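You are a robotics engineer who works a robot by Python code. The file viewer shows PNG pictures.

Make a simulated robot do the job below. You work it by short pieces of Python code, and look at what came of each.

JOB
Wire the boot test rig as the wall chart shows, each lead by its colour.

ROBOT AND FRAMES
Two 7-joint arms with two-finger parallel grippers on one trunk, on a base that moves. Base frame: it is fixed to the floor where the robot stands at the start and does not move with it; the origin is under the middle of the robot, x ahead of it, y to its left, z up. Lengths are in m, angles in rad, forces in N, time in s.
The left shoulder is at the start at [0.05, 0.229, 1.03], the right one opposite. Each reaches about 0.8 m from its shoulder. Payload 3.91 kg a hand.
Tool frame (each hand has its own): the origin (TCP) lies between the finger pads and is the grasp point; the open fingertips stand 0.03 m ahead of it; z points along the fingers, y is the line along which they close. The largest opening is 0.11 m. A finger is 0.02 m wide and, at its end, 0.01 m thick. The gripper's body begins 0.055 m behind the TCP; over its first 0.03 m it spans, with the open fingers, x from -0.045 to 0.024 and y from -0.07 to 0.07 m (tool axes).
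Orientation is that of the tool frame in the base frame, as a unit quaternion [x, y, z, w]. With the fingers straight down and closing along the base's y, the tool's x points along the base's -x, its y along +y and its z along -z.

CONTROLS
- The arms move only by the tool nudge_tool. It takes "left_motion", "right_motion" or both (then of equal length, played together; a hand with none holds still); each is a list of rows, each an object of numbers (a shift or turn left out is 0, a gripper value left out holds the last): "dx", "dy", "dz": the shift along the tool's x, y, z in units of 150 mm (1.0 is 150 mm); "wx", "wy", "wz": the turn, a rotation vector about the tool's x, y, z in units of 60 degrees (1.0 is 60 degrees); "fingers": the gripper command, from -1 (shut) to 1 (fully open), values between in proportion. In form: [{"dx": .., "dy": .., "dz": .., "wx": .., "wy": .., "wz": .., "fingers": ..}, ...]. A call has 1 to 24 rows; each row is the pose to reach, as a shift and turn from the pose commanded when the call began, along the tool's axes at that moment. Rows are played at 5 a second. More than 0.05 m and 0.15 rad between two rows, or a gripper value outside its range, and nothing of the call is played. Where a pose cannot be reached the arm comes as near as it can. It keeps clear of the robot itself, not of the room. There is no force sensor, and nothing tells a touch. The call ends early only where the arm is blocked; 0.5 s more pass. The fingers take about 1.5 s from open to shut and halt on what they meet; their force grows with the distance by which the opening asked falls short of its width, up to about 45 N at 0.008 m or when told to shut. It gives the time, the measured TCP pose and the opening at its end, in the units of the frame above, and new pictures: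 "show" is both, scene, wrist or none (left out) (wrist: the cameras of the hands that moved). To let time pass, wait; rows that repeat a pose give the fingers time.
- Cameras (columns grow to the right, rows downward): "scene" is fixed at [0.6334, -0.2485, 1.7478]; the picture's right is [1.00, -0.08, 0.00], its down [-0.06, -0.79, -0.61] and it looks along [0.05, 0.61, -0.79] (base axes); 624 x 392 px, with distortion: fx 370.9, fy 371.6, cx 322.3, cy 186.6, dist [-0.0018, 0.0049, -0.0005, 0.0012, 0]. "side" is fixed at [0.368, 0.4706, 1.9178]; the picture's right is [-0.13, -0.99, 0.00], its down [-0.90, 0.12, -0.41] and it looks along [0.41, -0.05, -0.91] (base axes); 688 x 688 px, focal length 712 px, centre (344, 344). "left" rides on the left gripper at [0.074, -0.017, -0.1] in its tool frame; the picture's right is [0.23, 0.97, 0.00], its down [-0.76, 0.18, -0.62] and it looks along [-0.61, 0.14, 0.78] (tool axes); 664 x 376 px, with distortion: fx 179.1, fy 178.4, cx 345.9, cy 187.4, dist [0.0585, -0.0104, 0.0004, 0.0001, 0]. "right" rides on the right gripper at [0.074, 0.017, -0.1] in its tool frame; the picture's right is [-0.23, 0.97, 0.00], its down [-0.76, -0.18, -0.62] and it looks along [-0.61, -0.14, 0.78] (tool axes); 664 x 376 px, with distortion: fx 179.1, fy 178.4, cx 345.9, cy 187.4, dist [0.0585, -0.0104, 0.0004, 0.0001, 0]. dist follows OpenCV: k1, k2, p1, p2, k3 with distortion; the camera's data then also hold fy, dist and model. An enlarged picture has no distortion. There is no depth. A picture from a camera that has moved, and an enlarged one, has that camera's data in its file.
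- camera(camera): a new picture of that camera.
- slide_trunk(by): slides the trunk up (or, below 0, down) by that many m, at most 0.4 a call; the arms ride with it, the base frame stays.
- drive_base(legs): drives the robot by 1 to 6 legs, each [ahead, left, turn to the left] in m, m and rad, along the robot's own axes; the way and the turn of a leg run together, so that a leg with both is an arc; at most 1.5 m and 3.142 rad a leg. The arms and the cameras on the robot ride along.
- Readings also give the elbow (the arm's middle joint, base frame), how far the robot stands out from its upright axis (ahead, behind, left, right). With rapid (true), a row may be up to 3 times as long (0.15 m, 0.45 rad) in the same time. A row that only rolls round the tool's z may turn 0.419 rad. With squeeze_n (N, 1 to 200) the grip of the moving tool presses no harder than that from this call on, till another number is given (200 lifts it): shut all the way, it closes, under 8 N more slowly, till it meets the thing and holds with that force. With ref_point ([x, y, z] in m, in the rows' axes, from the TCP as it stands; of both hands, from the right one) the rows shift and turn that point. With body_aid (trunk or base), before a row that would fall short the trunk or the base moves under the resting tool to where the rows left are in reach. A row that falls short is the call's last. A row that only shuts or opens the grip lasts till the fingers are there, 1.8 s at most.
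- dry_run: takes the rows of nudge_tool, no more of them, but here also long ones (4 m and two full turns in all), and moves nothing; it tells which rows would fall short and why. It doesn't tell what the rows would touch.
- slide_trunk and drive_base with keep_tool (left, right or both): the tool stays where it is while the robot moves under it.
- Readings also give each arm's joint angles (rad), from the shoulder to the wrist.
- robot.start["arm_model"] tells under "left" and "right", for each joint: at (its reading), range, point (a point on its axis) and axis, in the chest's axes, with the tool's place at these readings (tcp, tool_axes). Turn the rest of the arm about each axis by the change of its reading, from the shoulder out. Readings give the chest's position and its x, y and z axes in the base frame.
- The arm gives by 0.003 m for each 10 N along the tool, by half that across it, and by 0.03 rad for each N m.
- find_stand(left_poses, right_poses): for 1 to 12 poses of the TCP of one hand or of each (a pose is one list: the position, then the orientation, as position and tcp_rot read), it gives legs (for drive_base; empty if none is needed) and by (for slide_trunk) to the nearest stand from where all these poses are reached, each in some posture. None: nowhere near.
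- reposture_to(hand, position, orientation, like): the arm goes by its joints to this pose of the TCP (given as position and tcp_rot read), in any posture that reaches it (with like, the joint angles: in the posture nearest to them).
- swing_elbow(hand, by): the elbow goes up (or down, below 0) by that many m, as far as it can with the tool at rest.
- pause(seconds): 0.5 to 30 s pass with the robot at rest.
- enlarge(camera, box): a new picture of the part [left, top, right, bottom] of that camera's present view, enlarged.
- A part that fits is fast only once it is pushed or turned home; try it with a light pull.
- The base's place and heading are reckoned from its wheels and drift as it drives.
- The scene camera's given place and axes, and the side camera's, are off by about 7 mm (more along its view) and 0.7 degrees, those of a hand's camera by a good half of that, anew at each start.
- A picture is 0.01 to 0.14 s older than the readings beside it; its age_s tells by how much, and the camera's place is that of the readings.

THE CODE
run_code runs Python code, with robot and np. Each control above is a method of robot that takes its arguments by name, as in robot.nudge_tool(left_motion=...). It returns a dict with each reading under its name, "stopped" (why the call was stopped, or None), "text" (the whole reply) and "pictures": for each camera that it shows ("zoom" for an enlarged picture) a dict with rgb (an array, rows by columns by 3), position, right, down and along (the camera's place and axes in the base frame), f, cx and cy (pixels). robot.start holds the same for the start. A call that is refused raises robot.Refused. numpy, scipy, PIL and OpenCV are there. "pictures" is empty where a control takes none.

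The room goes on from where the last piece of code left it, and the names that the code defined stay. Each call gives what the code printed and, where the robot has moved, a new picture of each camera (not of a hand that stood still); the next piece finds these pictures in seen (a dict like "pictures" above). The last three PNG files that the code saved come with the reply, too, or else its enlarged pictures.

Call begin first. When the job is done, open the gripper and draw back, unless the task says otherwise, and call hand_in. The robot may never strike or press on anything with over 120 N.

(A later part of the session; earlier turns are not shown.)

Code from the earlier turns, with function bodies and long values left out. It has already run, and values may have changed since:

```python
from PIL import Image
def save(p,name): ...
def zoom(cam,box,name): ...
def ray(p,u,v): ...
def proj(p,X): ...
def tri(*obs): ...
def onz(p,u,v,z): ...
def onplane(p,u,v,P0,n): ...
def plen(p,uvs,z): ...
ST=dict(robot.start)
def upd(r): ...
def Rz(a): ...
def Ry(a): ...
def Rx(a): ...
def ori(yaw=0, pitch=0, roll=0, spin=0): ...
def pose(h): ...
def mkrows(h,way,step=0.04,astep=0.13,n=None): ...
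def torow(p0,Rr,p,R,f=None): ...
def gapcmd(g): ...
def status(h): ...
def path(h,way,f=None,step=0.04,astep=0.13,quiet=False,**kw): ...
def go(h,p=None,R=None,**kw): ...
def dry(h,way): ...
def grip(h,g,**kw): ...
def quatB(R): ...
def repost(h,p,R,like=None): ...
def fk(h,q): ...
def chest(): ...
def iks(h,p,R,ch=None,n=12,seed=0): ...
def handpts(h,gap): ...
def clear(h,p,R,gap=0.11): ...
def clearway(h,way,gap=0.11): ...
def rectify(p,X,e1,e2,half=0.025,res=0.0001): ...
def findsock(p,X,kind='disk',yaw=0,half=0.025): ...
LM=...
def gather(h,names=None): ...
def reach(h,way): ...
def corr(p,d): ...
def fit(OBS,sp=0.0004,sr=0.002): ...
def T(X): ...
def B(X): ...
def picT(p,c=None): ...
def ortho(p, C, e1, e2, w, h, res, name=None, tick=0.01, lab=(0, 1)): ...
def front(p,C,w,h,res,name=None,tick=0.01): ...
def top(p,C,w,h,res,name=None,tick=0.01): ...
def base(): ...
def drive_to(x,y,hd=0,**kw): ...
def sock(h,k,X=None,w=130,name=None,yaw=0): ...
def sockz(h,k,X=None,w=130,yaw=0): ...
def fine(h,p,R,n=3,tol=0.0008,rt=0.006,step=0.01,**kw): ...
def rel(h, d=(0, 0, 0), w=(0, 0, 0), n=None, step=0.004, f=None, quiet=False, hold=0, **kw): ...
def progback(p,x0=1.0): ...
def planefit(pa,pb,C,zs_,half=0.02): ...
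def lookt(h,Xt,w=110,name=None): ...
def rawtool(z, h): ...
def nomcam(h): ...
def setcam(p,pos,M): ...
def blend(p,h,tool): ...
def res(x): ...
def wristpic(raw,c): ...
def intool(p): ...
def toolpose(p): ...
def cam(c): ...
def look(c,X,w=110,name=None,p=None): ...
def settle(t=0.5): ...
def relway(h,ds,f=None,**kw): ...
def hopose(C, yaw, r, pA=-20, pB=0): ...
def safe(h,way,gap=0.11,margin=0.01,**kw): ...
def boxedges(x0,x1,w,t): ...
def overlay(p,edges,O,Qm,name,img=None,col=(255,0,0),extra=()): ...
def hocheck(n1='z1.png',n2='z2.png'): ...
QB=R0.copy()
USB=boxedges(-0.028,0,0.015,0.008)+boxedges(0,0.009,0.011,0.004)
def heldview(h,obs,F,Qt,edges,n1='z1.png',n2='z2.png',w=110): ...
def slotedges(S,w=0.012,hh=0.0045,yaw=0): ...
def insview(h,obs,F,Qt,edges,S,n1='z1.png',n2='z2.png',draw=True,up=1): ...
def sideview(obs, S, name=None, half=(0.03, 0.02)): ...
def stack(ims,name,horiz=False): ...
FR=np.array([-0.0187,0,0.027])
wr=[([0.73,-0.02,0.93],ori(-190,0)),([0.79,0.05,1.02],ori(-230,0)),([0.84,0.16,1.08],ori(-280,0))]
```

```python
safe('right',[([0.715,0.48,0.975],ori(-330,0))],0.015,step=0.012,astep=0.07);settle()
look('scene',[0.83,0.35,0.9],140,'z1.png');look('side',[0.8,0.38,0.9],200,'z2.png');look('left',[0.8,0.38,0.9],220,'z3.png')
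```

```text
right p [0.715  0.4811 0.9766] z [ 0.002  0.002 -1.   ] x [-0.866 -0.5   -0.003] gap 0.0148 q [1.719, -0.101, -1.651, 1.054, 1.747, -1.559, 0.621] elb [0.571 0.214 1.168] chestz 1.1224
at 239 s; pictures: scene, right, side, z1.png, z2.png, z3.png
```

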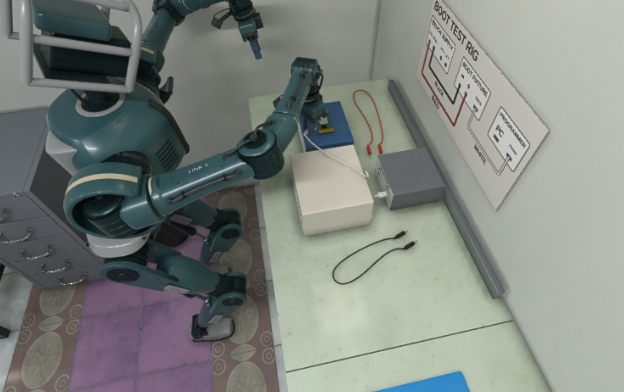

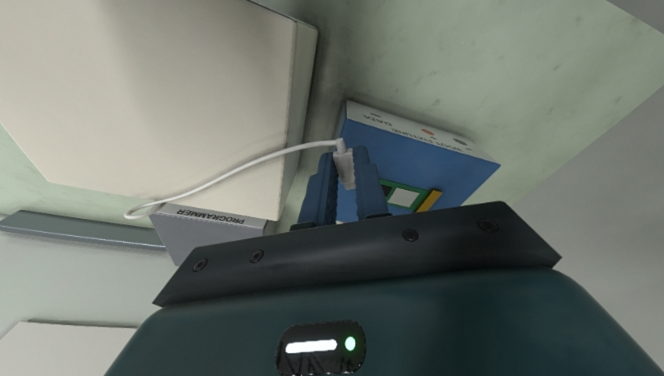

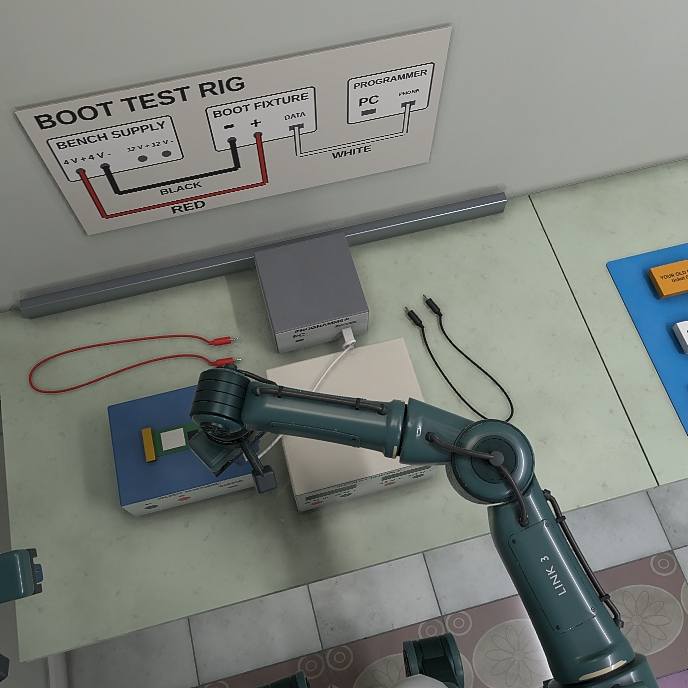

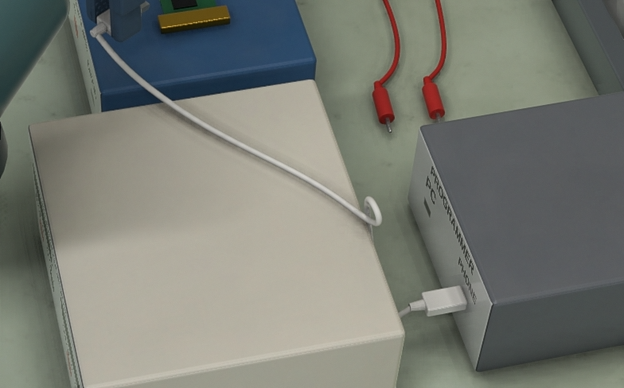

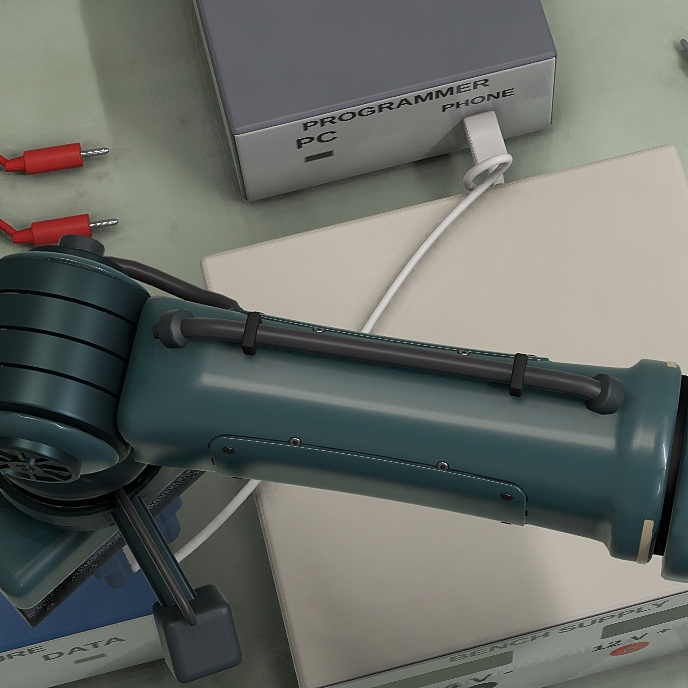

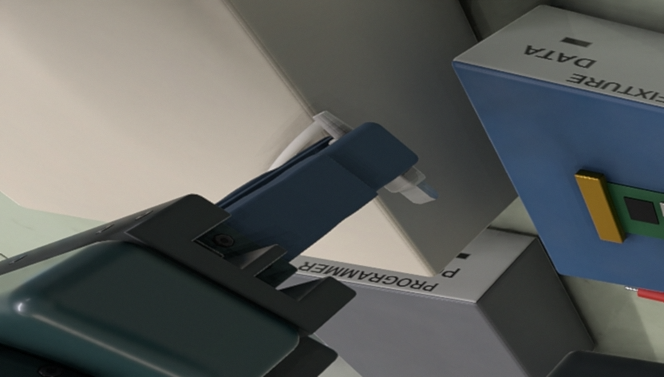

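```python
safe('right',[([0.665,0.50,0.935],ori(-352,0))],0.015,step=0.008,astep=0.05);settle()
look('scene',[0.80,0.37,0.9],160,'z1.png')
safe('right',[([0.662,0.516,0.885],ori(0,0))],0.015,step=0.006,astep=0.05);settle()
look('scene',[0.80,0.37,0.9],160,'z2.png');look('side',[0.8,0.38,0.9],230,'z3.png')
```

```text
right p [0.6662 0.4999 0.9349] z [ 0.    -0.002 -1.   ] x [-0.99  -0.141  0.   ] gap 0.0148 q [1.705, -0.101, -1.728, 1.248, 1.752, -1.454, 1.178] elb [0.573 0.214 1.156] chestz 1.1186
right p [0.6609 0.5157 0.8852] z [-0.002 -0.002 -1.   ] x [-1.     0.003  0.002] gap 0.0148 q [1.628, -0.166, -1.805, 1.19, 1.717, -1.372, 1.332] elb [0.572 0.232 1.133] chestz 1.1211
at 245 s; pictures: scene, right, side, z1.png, z2.png, z3.png
```

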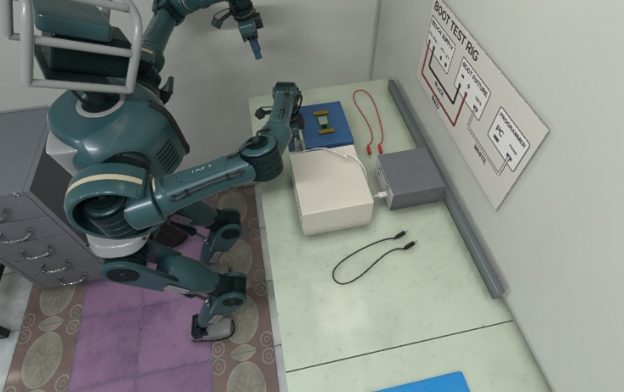

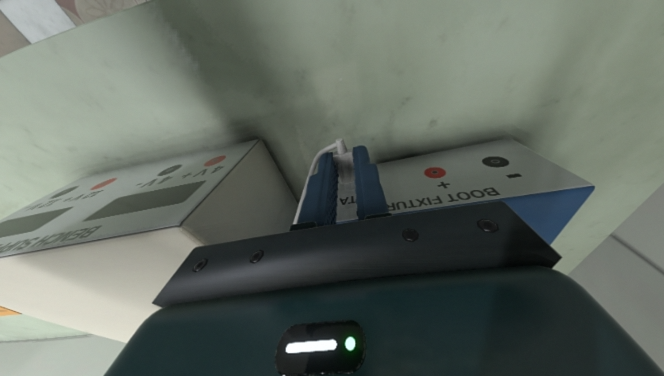

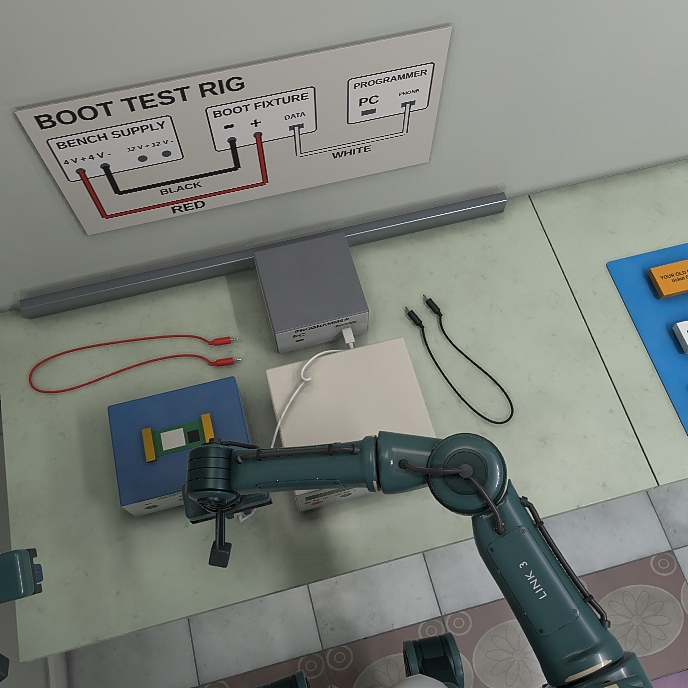

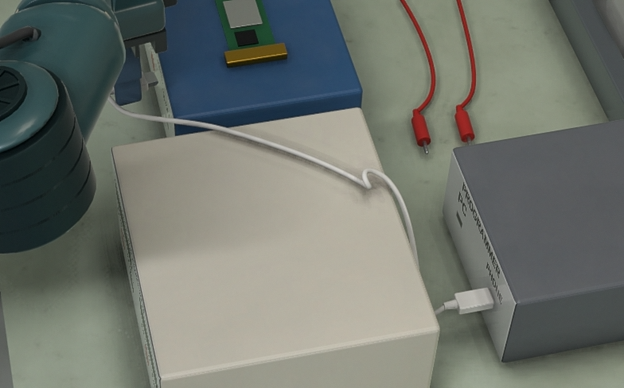

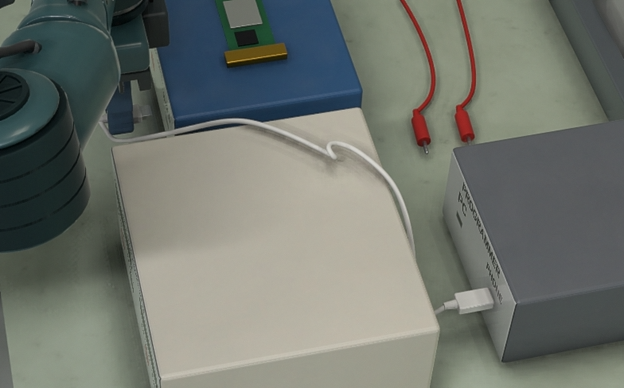

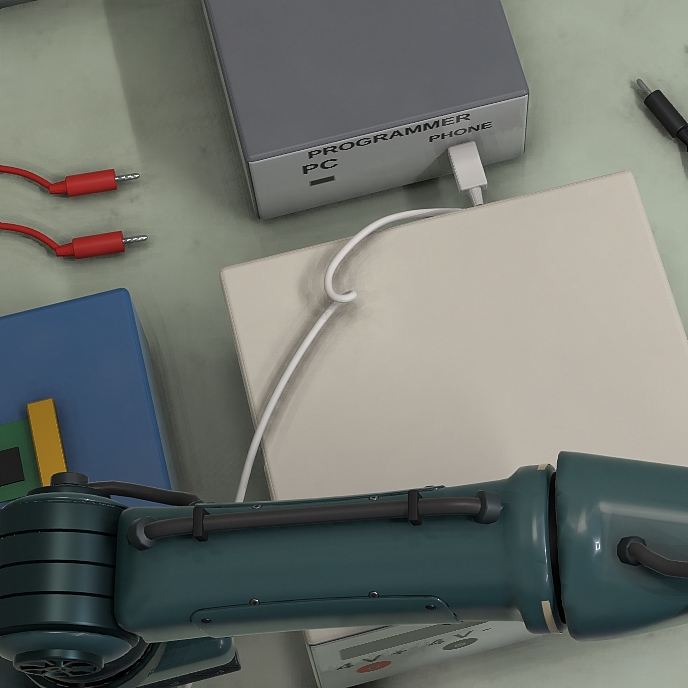

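```python
Ro=ori(0,0,-55)
safe('left',[([0.65,0.74,0.98],ori(0,0,-30)),([0.67,0.705,0.865],Ro)],0.0,f=-1);settle()
S=sockz('left','data');print(S, S-LM['data'])
tgt=LM['data']-np.array([0.009+0.006,0,0])-ori()@FR
go('right',tgt,ori(),step=0.005);settle()
zB,zA=insview('right','left',FR,QB,USB,LM['data'])
```

```text
left p [0.6713 0.7049 0.8673] z [-0.001 -0.818 -0.575] x [-1.     0.001  0.   ] gap 0.0 q [0.429, 0.904, -0.283, 1.429, -1.244, 1.587, -3.007] elb [0.37  0.861 0.952] chestz 1.1224
[0.703  0.5159 0.8401] [ 0.0005 -0.0006  0.0001]
right p [0.6693 0.5155 0.8673] z [-0.002 -0.004 -1.   ] x [-1.     0.003  0.002] gap 0.0148 q [1.585, -0.185, -1.822, 1.131, 1.695, -1.353, 1.299] elb [0.569 0.237 1.123] chestz 1.1224
front [0.6879 0.5155 0.841 ] axis [ 1.     -0.004  -0.0016] socket-front [14.6432  1.0909 -0.9184]
at 251 s; pictures: scene, right, left, side, z1.png, z2.png
```

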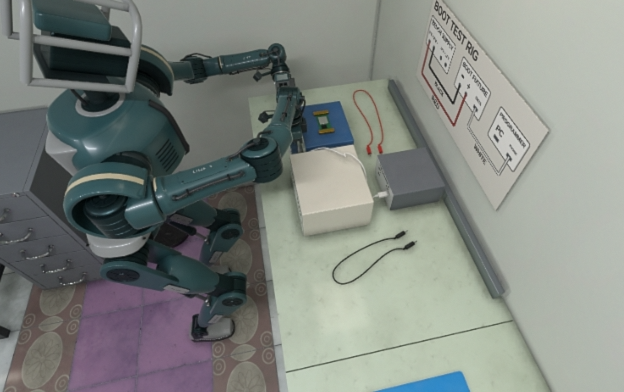

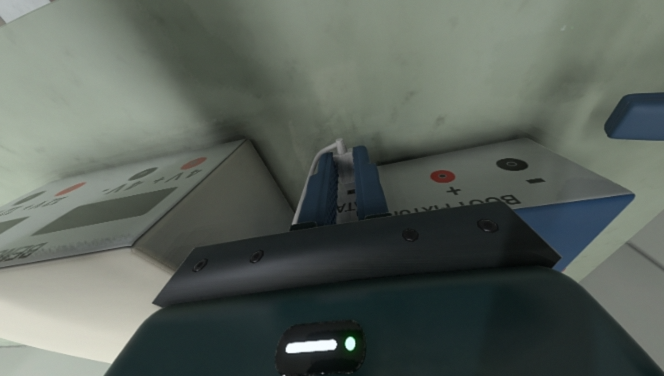

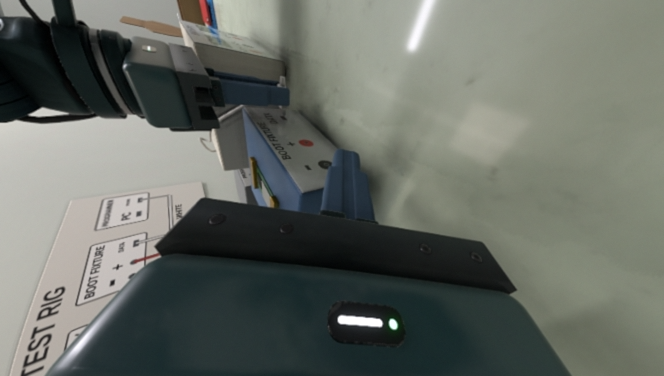

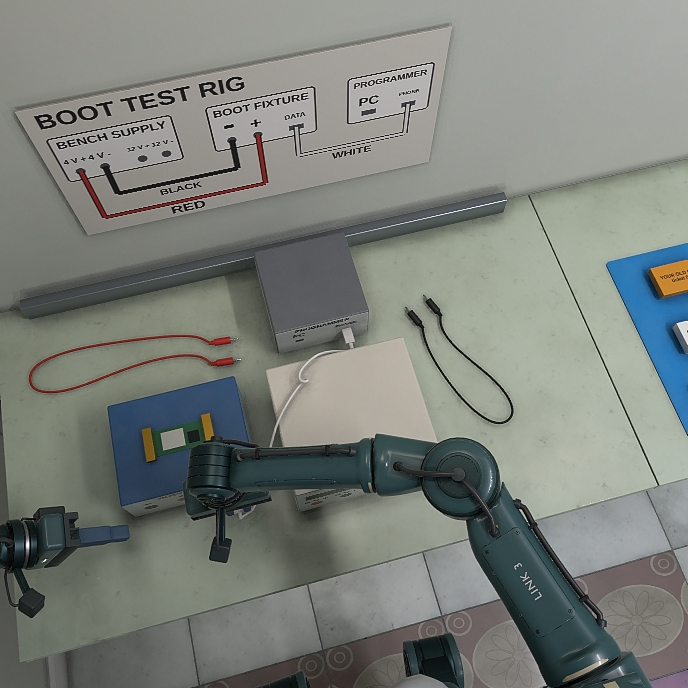

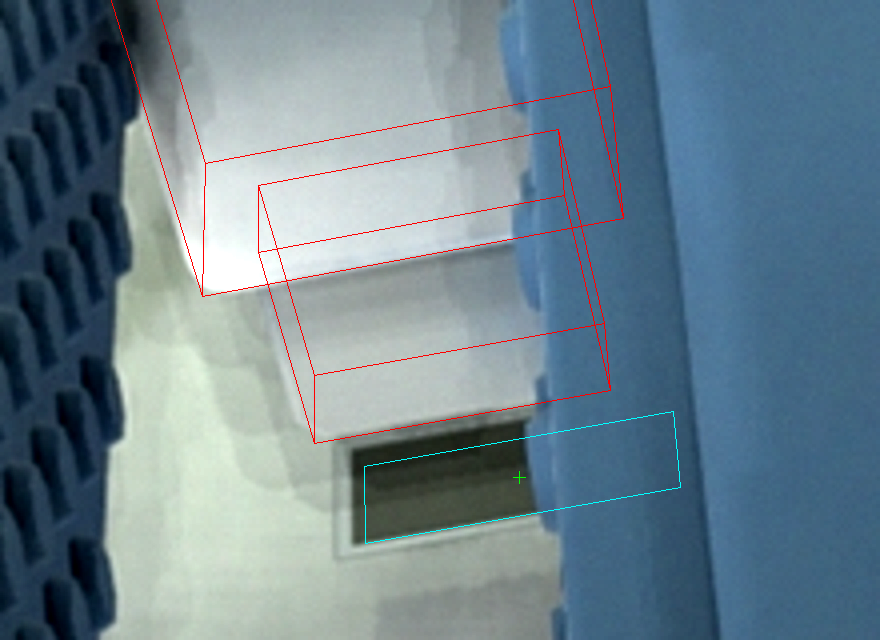

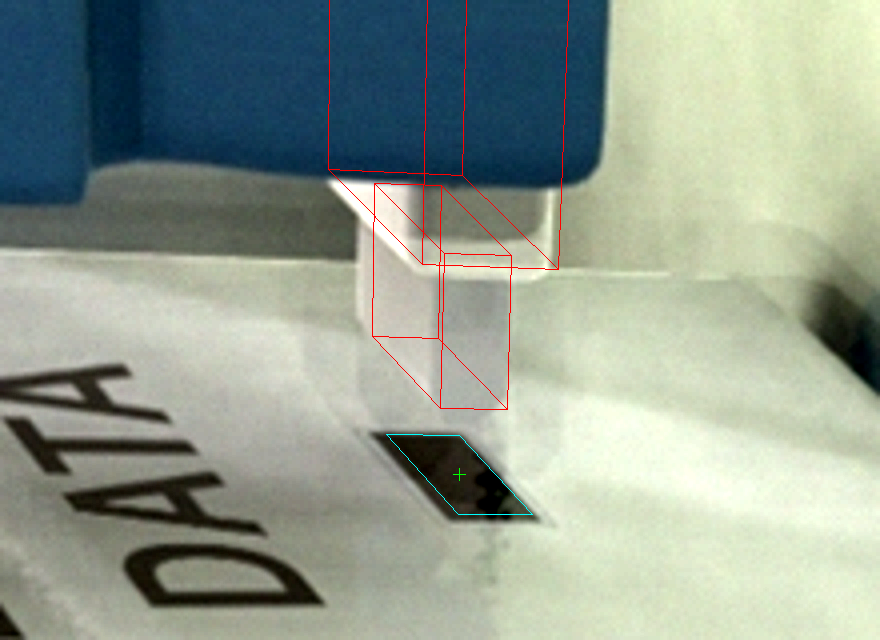

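```python
rel('right',[0.0035,0.0009,-0.0012],n=4,hold=1);settle()
zB,zA=insview('right','left',FR,QB,USB,LM['data'],draw=False)
stack([Image.open('z1.png').resize((550,400)),Image.open('z2.png').resize((550,400))],'z3.png',True)
import os;os.remove('z1.png');os.remove('z2.png')
```

```text
right moved [ 4.0131  2.208  -2.3   ] rot [0. 0. 0.] at [0.6734 0.5175 0.8652] gap 0.0148 chestz 1.1224
front [0.6922 0.5169 0.8389] axis [ 0.9999 -0.0021 -0.0012] socket-front [10.3873 -0.345   1.1499]
at 252 s; pictures: scene, right, side, z3.png
```

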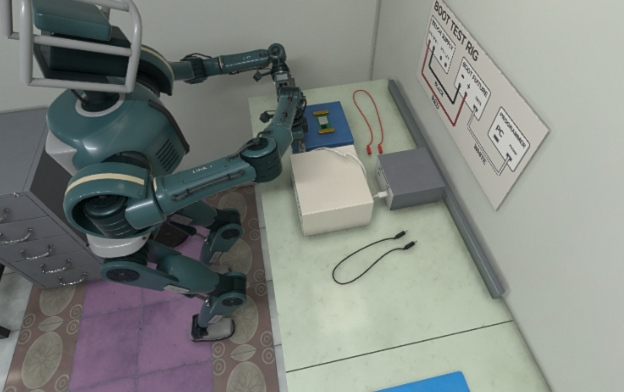

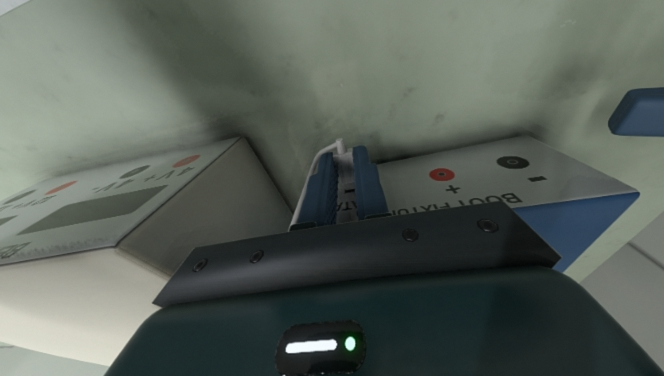

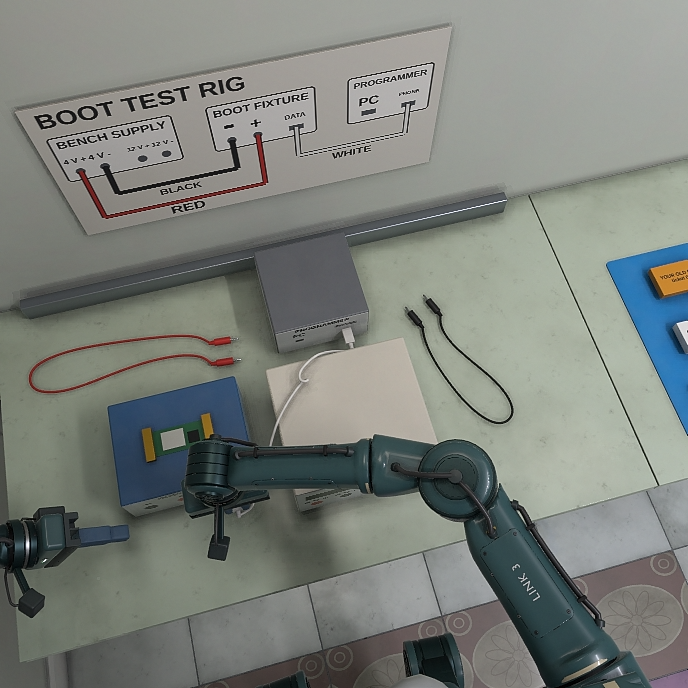

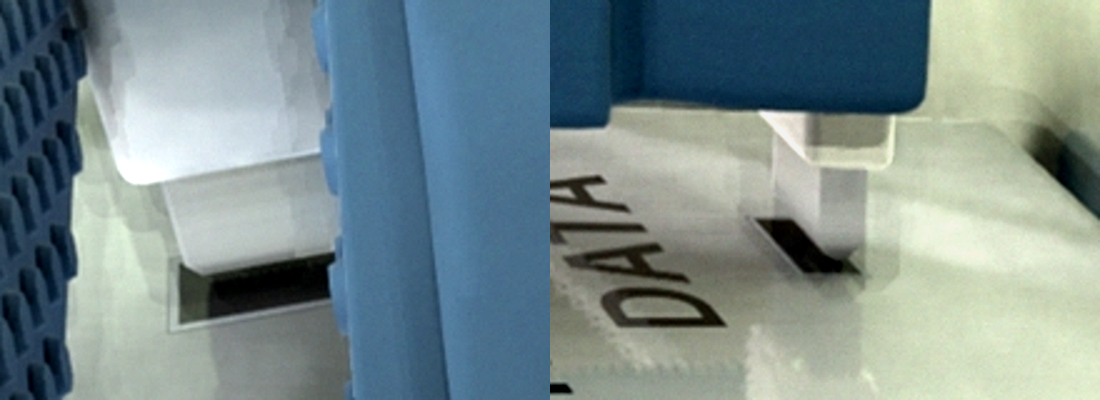

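```python
def both(h,obs,F,Qt,edges,S,name='z1.png',draw=False):
    zs=insview(h,obs,F,Qt,edges,S,'/tmp/a.png','/tmp/b.png',draw=draw)
    Image.fromarray(np.hstack([np.array(Image.open(n).resize((660,480),Image.LANCZOS)) for n in('/tmp/a.png','/tmp/b.png')])).save(name)
    os.remove('/tmp/a.png');os.remove('/tmp/b.png');return zs
rel('right',[0.0005,-0.0005,0.0008],n=3,hold=1);settle()
zB,zA=both('right','left',FR,QB,USB,LM['data'])
```

```text
right moved [-1.4165 -0.8267  0.9   ] rot [ 0.11 -0.01 -0.  ] at [0.6718 0.5167 0.8662] gap 0.0148 chestz 1.1224
front [0.691  0.517  0.8392] axis [ 1.0001 -0.0023 -0.0031] socket-front [11.544  -0.4375  0.8674]
at 254 s; pictures: scene, side, z1.png
```

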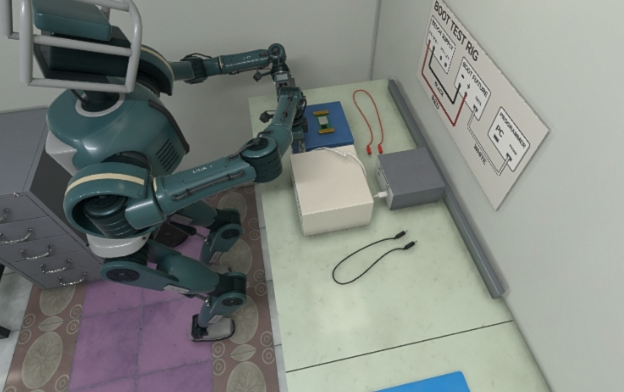

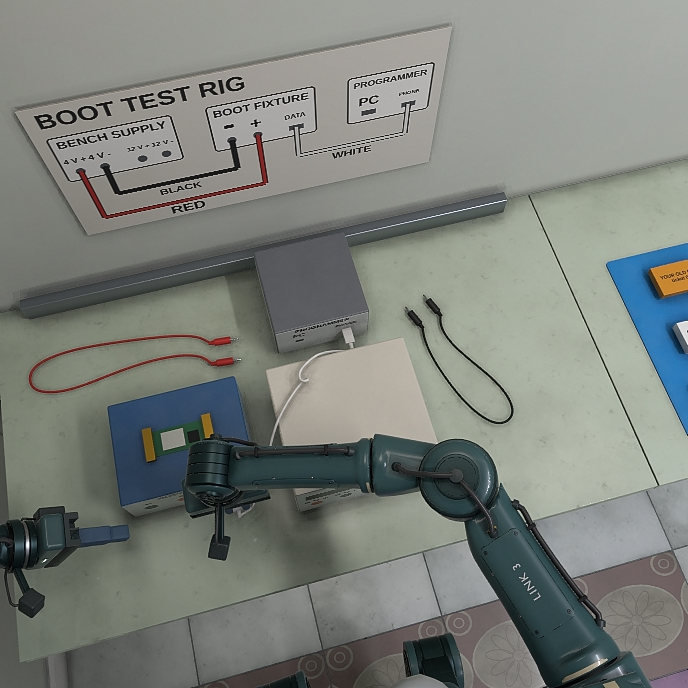

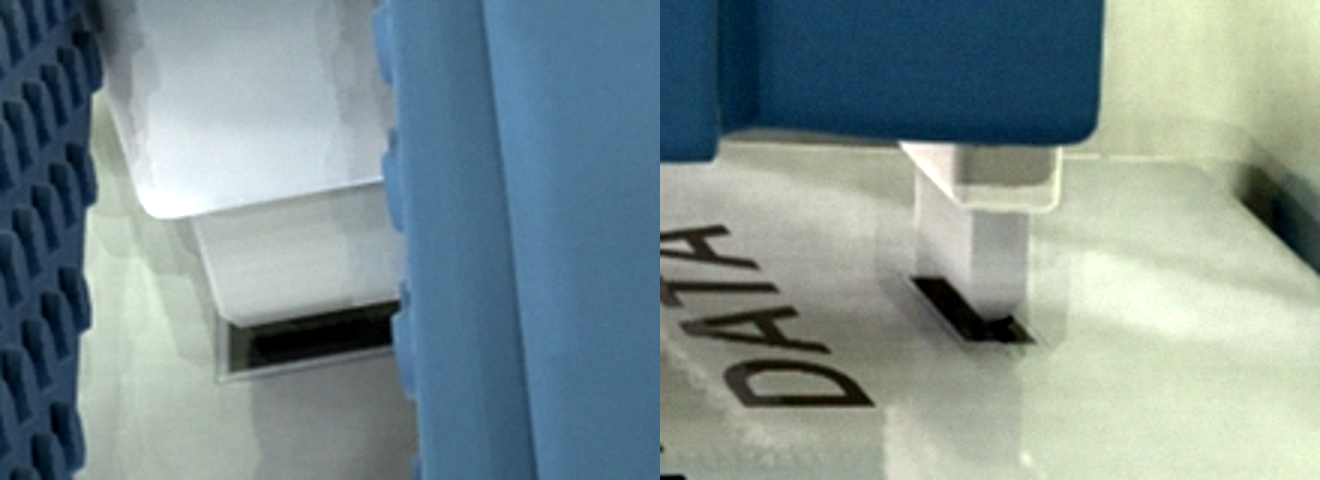

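```python
Sv=LM['data']+[0,0.006,0]
rel('right',[0.006,0,0],n=6,hold=1);settle()
i0=sideview('left',Sv)
zB,zA=both('right','left',FR,QB,USB,LM['data'])
```

```text
right moved [4.0819 0.3844 1.5   ] rot [-0.09  0.35 -0.11] at [0.6758 0.5171 0.8676] gap 0.0148 chestz 1.1224
front [0.6945 0.5164 0.8403] axis [ 1.     -0.0027 -0.0076] socket-front [ 8.0767  0.187  -0.3038]
at 256 s; pictures: scene, right, side, z1.png
```

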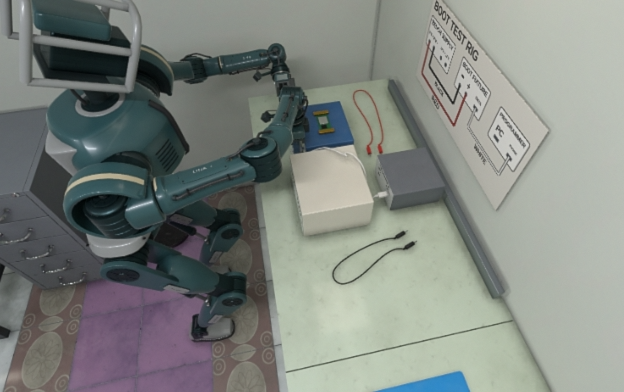

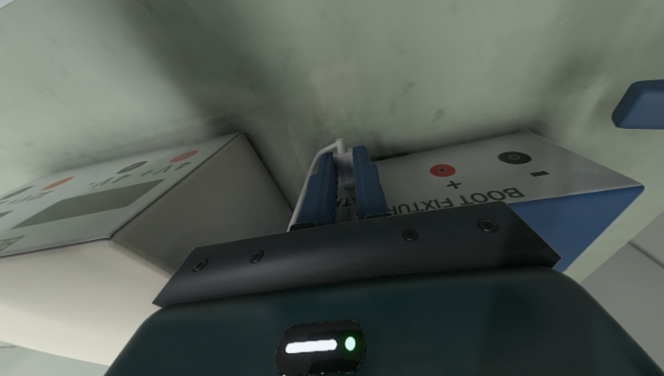

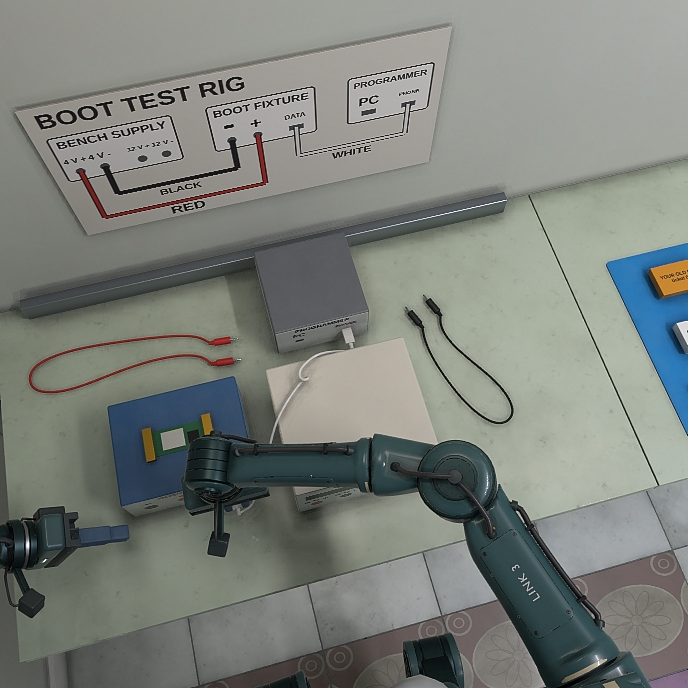

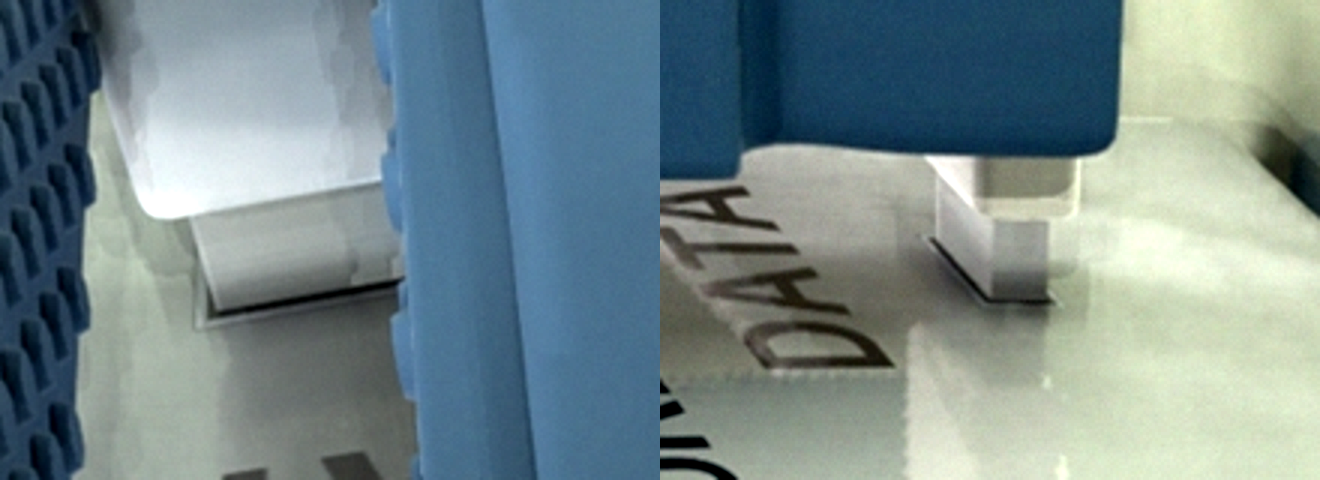

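```python
rel('right',[0.007,0,0],n=7,hold=1);settle()
i0=sideview('left',Sv)
rel('right',[0.003,0,0],n=4,hold=1);settle()
i1=sideview('left',Sv)
stack([i.crop((100,50,642,380)) for i in(i0,i1)],'z2.png',True)
zB,zA=both('right','left',FR,QB,USB,LM['data'])
```

```text
right moved [ 4.466   0.2344 -0.4   ] rot [0.26 0.44 0.23] at [0.6803 0.5175 0.8672] gap 0.0148 chestz 1.1231
right moved [ 3.7081 -0.1726 -0.2   ] rot [ 0.1  -0.24 -0.  ] at [0.684  0.5173 0.867 ] gap 0.0148 chestz 1.1231
front [0.7023 0.5172 0.8406] axis [ 0.9999 -0.0033 -0.012 ] socket-front [ 0.3053 -0.6112 -0.5431]
at 260 s; pictures: scene, right, side, z2.png, z1.png
```

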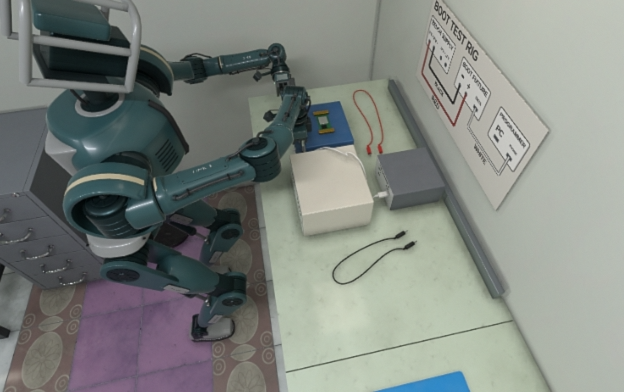

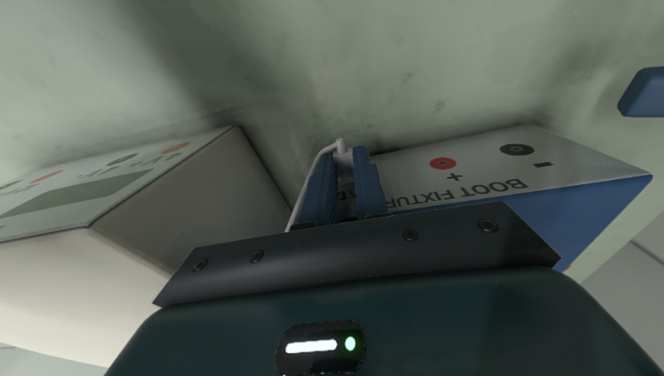

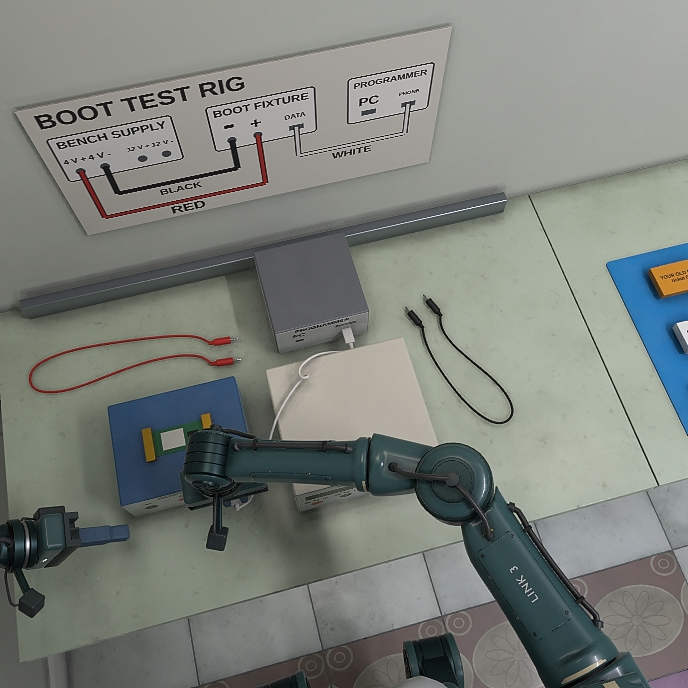

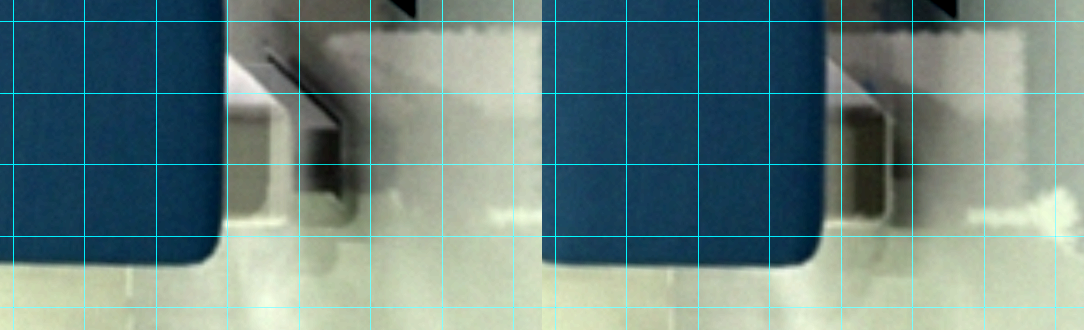

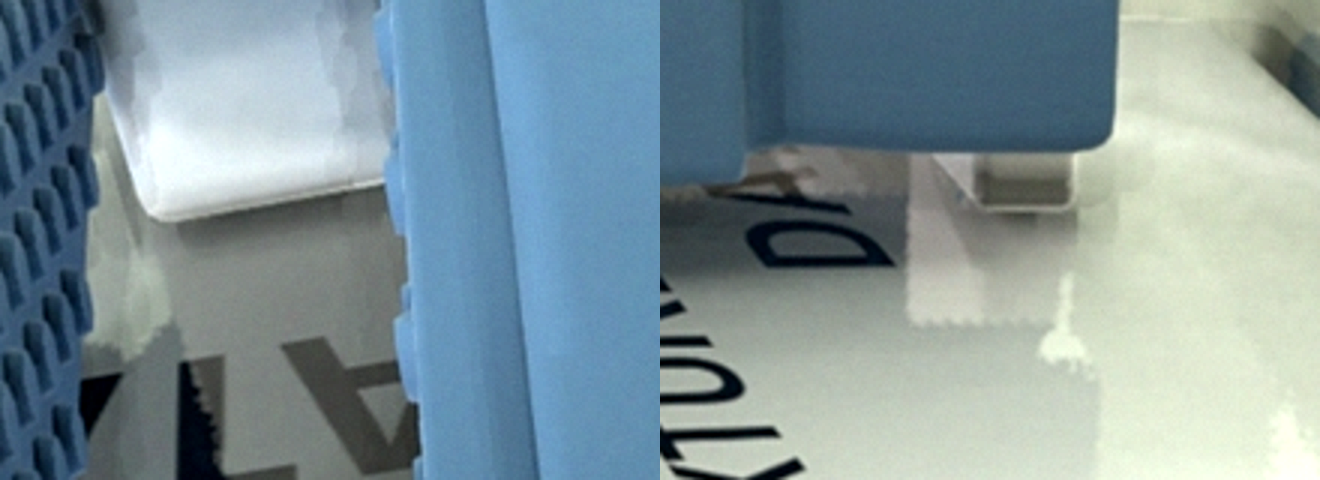

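```python
rel('right',[0.0015,0,0],n=3,hold=1);settle()
i0=sideview('left',Sv)
rel('right',[-0.006,0,0],n=6,hold=1);settle()
i1=sideview('left',Sv)
rel('right',[0.001,0,0],n=2,hold=1)
grip('right',0.024);settle()
rel('right',[-0.004,0,0.045],step=0.004);settle()
i2=sideview('left',Sv)
stack([i.crop((150,50,550,380)) for i in(i0,i1,i2)],'z2.png',True)
look('left',[0.68,0.51,0.85],160,'z1.png')
```

```text
right moved [ 0.1984 -0.0254  0.1   ] rot [-0.1   0.24  0.  ] at [0.6842 0.5173 0.8671] gap 0.0148 chestz 1.1231
right moved [-0.2976  0.0381 -0.2   ] rot [ 0.08 -0.58  0.11] at [0.6839 0.5173 0.8668] gap 0.0148 chestz 1.1232
right moved [0.1119 0.0865 0.    ] rot [-0.11  0.12  0.  ] at [0.6839 0.5173 0.8668] gap 0.0148 chestz 1.1232
gap 0.0236
right moved [-3.6241 -0.7455 44.    ] rot [0. 0. 0.] at [0.6825 0.5183 0.9117] gap 0.0236 chestz 1.1232
at 269 s; pictures: scene, right, side, z2.png, z1.png
```

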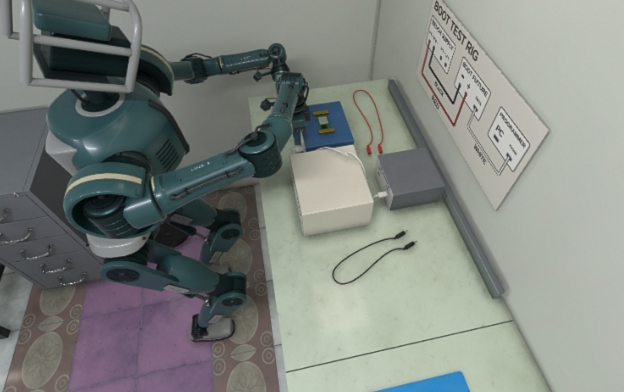

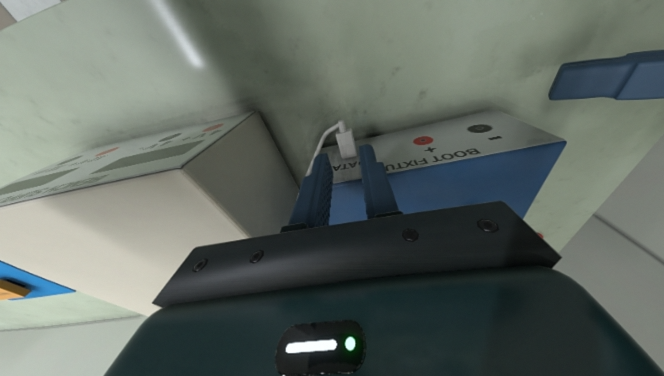

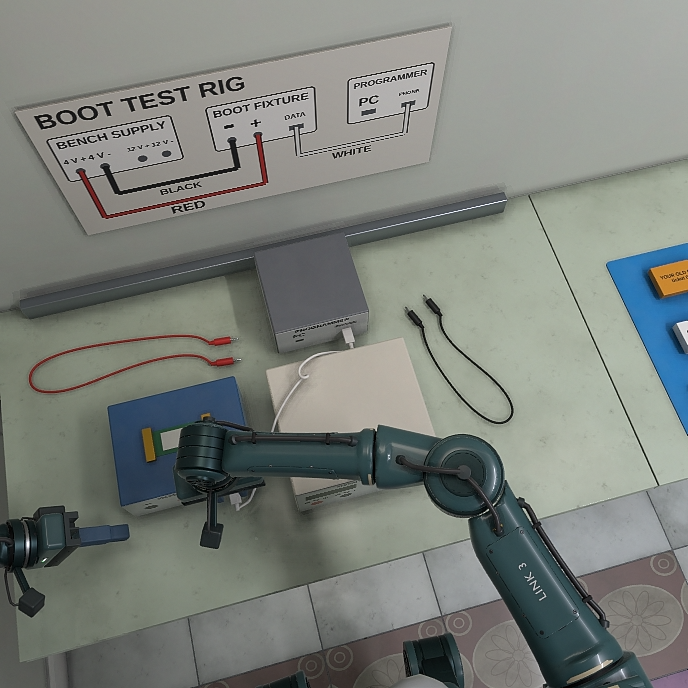

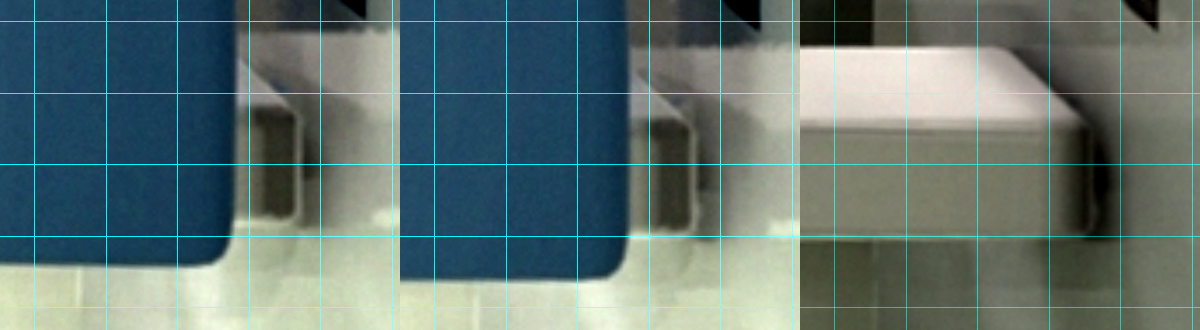

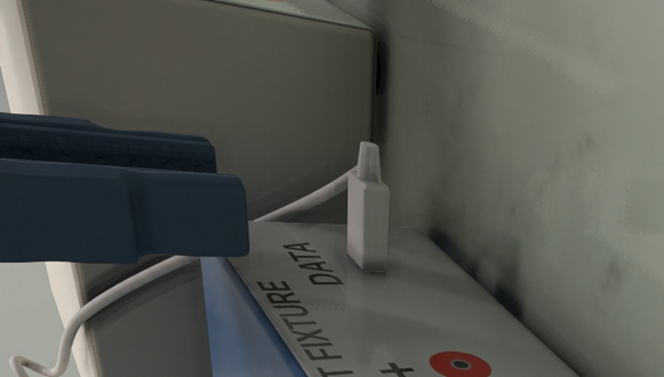

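```python
safe('right',[([0.675,0.52,0.99],ori()),([0.60,0.25,1.05],ori(0,10))],0.03)
safe('left',[([0.65,0.72,0.96],ori(0,0,-30)),([0.62,0.66,1.06],ori(0,10))],0.0)
for ch in([0.33,0.33,1.05],[0.35,0.33,1.05],[0.33,0.33,1.05,-12]):
  print(ch)
  for nm,p,R in[('far',[0.965,0.505,0.833],ori(-90,15)),('near',[0.93,0.505,0.833],ori(-90,15,-12)),('up',[0.93,0.6,1.0],ori(-70,15))]:
    print(nm,R[:,2].round(2),clear('left',p,R,0.025),[(round(a,2),b.round(1)) for a,b,c in iks('left',p,R,ch,n=10) if b[0]>0.5 and b[2]<0 and b[5]<0][:1])
for nm,p,R in[('f+',[0.67,0.592,0.865],ori(0,15)),('4+',[0.61,0.4,0.865],ori(0,15))]:
    print(nm,[(round(a,2),b.round(1)) for a,b,c in iks('left',p,R,[0.2,0.35,1.1],n=10) if b[0]>0.5 and b[2]<0 and b[5]<0][:1])
```

```text
right p [0.5977 0.2488 1.0493] z [ 0.178  0.004 -0.984] x [-0.984  0.005 -0.178] gap 0.0236 q [1.976, 0.791, -1.62, 2.147, 1.768, -1.573, 1.351] elb [ 0.482 -0.041  1.216] chestz 1.1237
left p [0.6209 0.6587 1.0591] z [ 0.175 -0.007 -0.985] x [-0.985  0.    -0.175] gap 0.0 q [1.318, 0.998, -0.813, 2.086, -1.581, 2.014, -2.14] elb [0.452 0.874 1.09 ] chestz 1.1222
[0.33, 0.33, 1.05]
far [ 0.   -0.26 -0.97] (np.float64(0.002), 'table') [(np.float64(0.52), array([ 1.5,  0.3, -1.4,  0.7,  1.6, -1.5, -1.2]))]
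near [-0.2  -0.26 -0.94] (np.float64(-0.0016), 'table') [(np.float64(0.37), array([ 1.5,  0.3, -1.5,  0.7,  1.8, -1.6, -1.2]))]
up [ 0.09 -0.24 -0.97] (np.float64(0.0952), 'fix') [(np.float64(0.38), array([ 1.8,  0.6, -1.6,  1. ,  1.9, -1.6, -0.8]))]
[0.35, 0.33, 1.05]
far [ 0.   -0.26 -0.97] (np.float64(0.002), 'table') [(np.float64(0.55), array([ 1.5,  0.4, -1.4,  0.9,  1.7, -1.5, -1.1]))]
near [-0.2  -0.26 -0.94] (np.float64(-0.0016), 'table') [(np.float64(0.41), array([ 1.5,  0.4, -1.5,  0.9,  1.8, -1.6, -1.1]))]
up [ 0.09 -0.24 -0.97] (np.float64(0.0952), 'fix') [(np.float64(0.39), array([ 1.8,  0.7, -1.6,  1.1,  1.9, -1.6, -0.8]))]
[0.33, 0.33, 1.05, -12]
far [ 0.   -0.26 -0.97] (np.float64(0.002), 'table') [(np.float64(0.52), array([ 1.4,  0.8, -1.3,  1.1,  1.6, -1.5, -1. ]))]
near [-0.2  -0.26 -0.94] (np.float64(-0.0016), 'table') [(np.float64(0.44), array([ 1.5,  0.8, -1.5,  1.1,  1.8, -1.6, -1. ]))]
up [ 0.09 -0.24 -0.97] (np.float64(0.0952), 'fix') [(np.float64(0.36), array([ 1.9,  1. , -1.6,  1.3,  1.8, -1.6, -0.7]))]
f+ [(np.float64(0.56), array([ 1.4,  1. , -1.5,  2. ,  1.2, -1.4,  1. ]))]
4+ [(np.float64(0.51), array([ 1.6,  0.4, -1.8,  2. ,  1.2, -1.4,  1.6]))]
at 275 s; pictures: scene, right, left, side
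```

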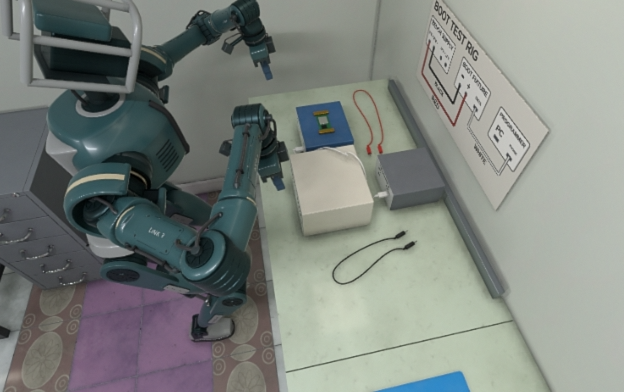

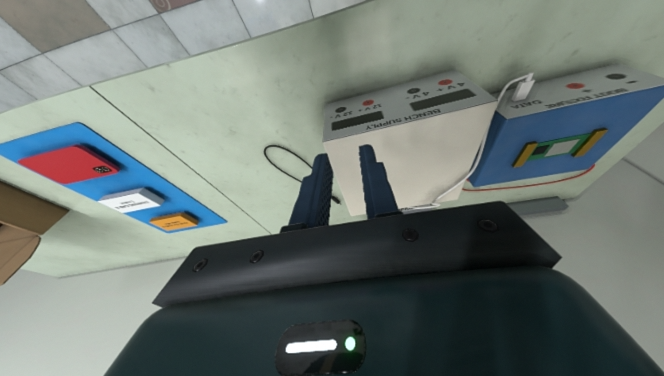

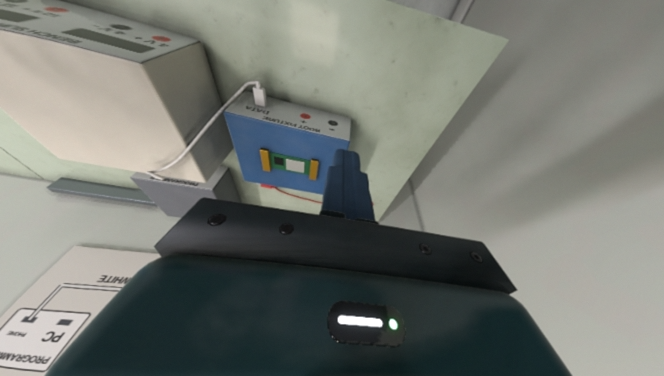

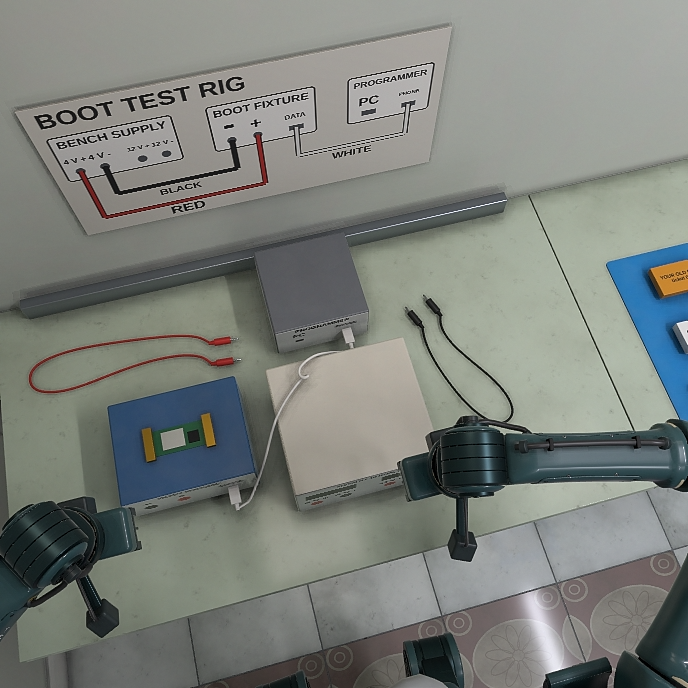

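```python
safe('right',[([0.60,0.10,1.10],ori(0,10))],0.03)
safe('left',[([0.64,0.64,1.10],ori(0,20))],0.0)
drive_to(0.34,0.33)
upd(robot.slide_trunk(by=-0.05))
repost('left',[0.78,0.58,1.05],ori(-40,15),[1.7,1.0,-1.5,1.7,1.6,-1.6,0.0])
safe('left',[([0.92,0.54,1.0],ori(-90,15)),([0.945,0.51,0.92],ori(-90,15))],0.05,f=gapcmd(0.08));settle()
zr=look('left',[0.945,0.495,0.806],120,'z2.png');top(zr,[0.945,0.495,0.806],0.09,0.08,0.00012,'z1.png',0.005)
```

```text
right p [0.6022 0.0975 1.0991] z [ 0.176  0.003 -0.984] x [-0.984  0.003 -0.176] gap 0.0236 q [2.051, 1.201, -1.548, 2.063, 1.817, -1.782, 0.885] elb [ 0.38  -0.117  1.184] chestz 1.1241
left p [0.6393 0.6389 1.1004] z [ 0.341 -0.    -0.94 ] x [-0.94   0.001 -0.341] gap 0.0 q [1.466, 0.949, -0.867, 2.087, -1.646, 1.977, -2.108] elb [0.467 0.867 1.117] chestz 1.1218
[ 0.3368  0.3326 -0.0024] [0.44, 0.295, 0.544, 0.573]
left p [0.7795 0.5792 1.05  ] z [ 0.198 -0.162 -0.967] x [-0.742  0.62  -0.256] gap 0.0 q [1.784, 1.026, -1.297, 1.874, 1.773, -1.716, 0.206] elb [0.558 0.821 1.112] chestz 1.0702
left p [0.9464 0.5106 0.9197] z [ 0.001 -0.259 -0.966] x [-0.002  0.966 -0.259] gap 0.0803 q [1.552, 0.464, -1.395, 0.963, 1.689, -1.573, -1.059] elb [0.675 0.684 1.067] chestz 1.0688
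at 289 s; pictures: scene, right, left, side, z2.png, z1.png
```

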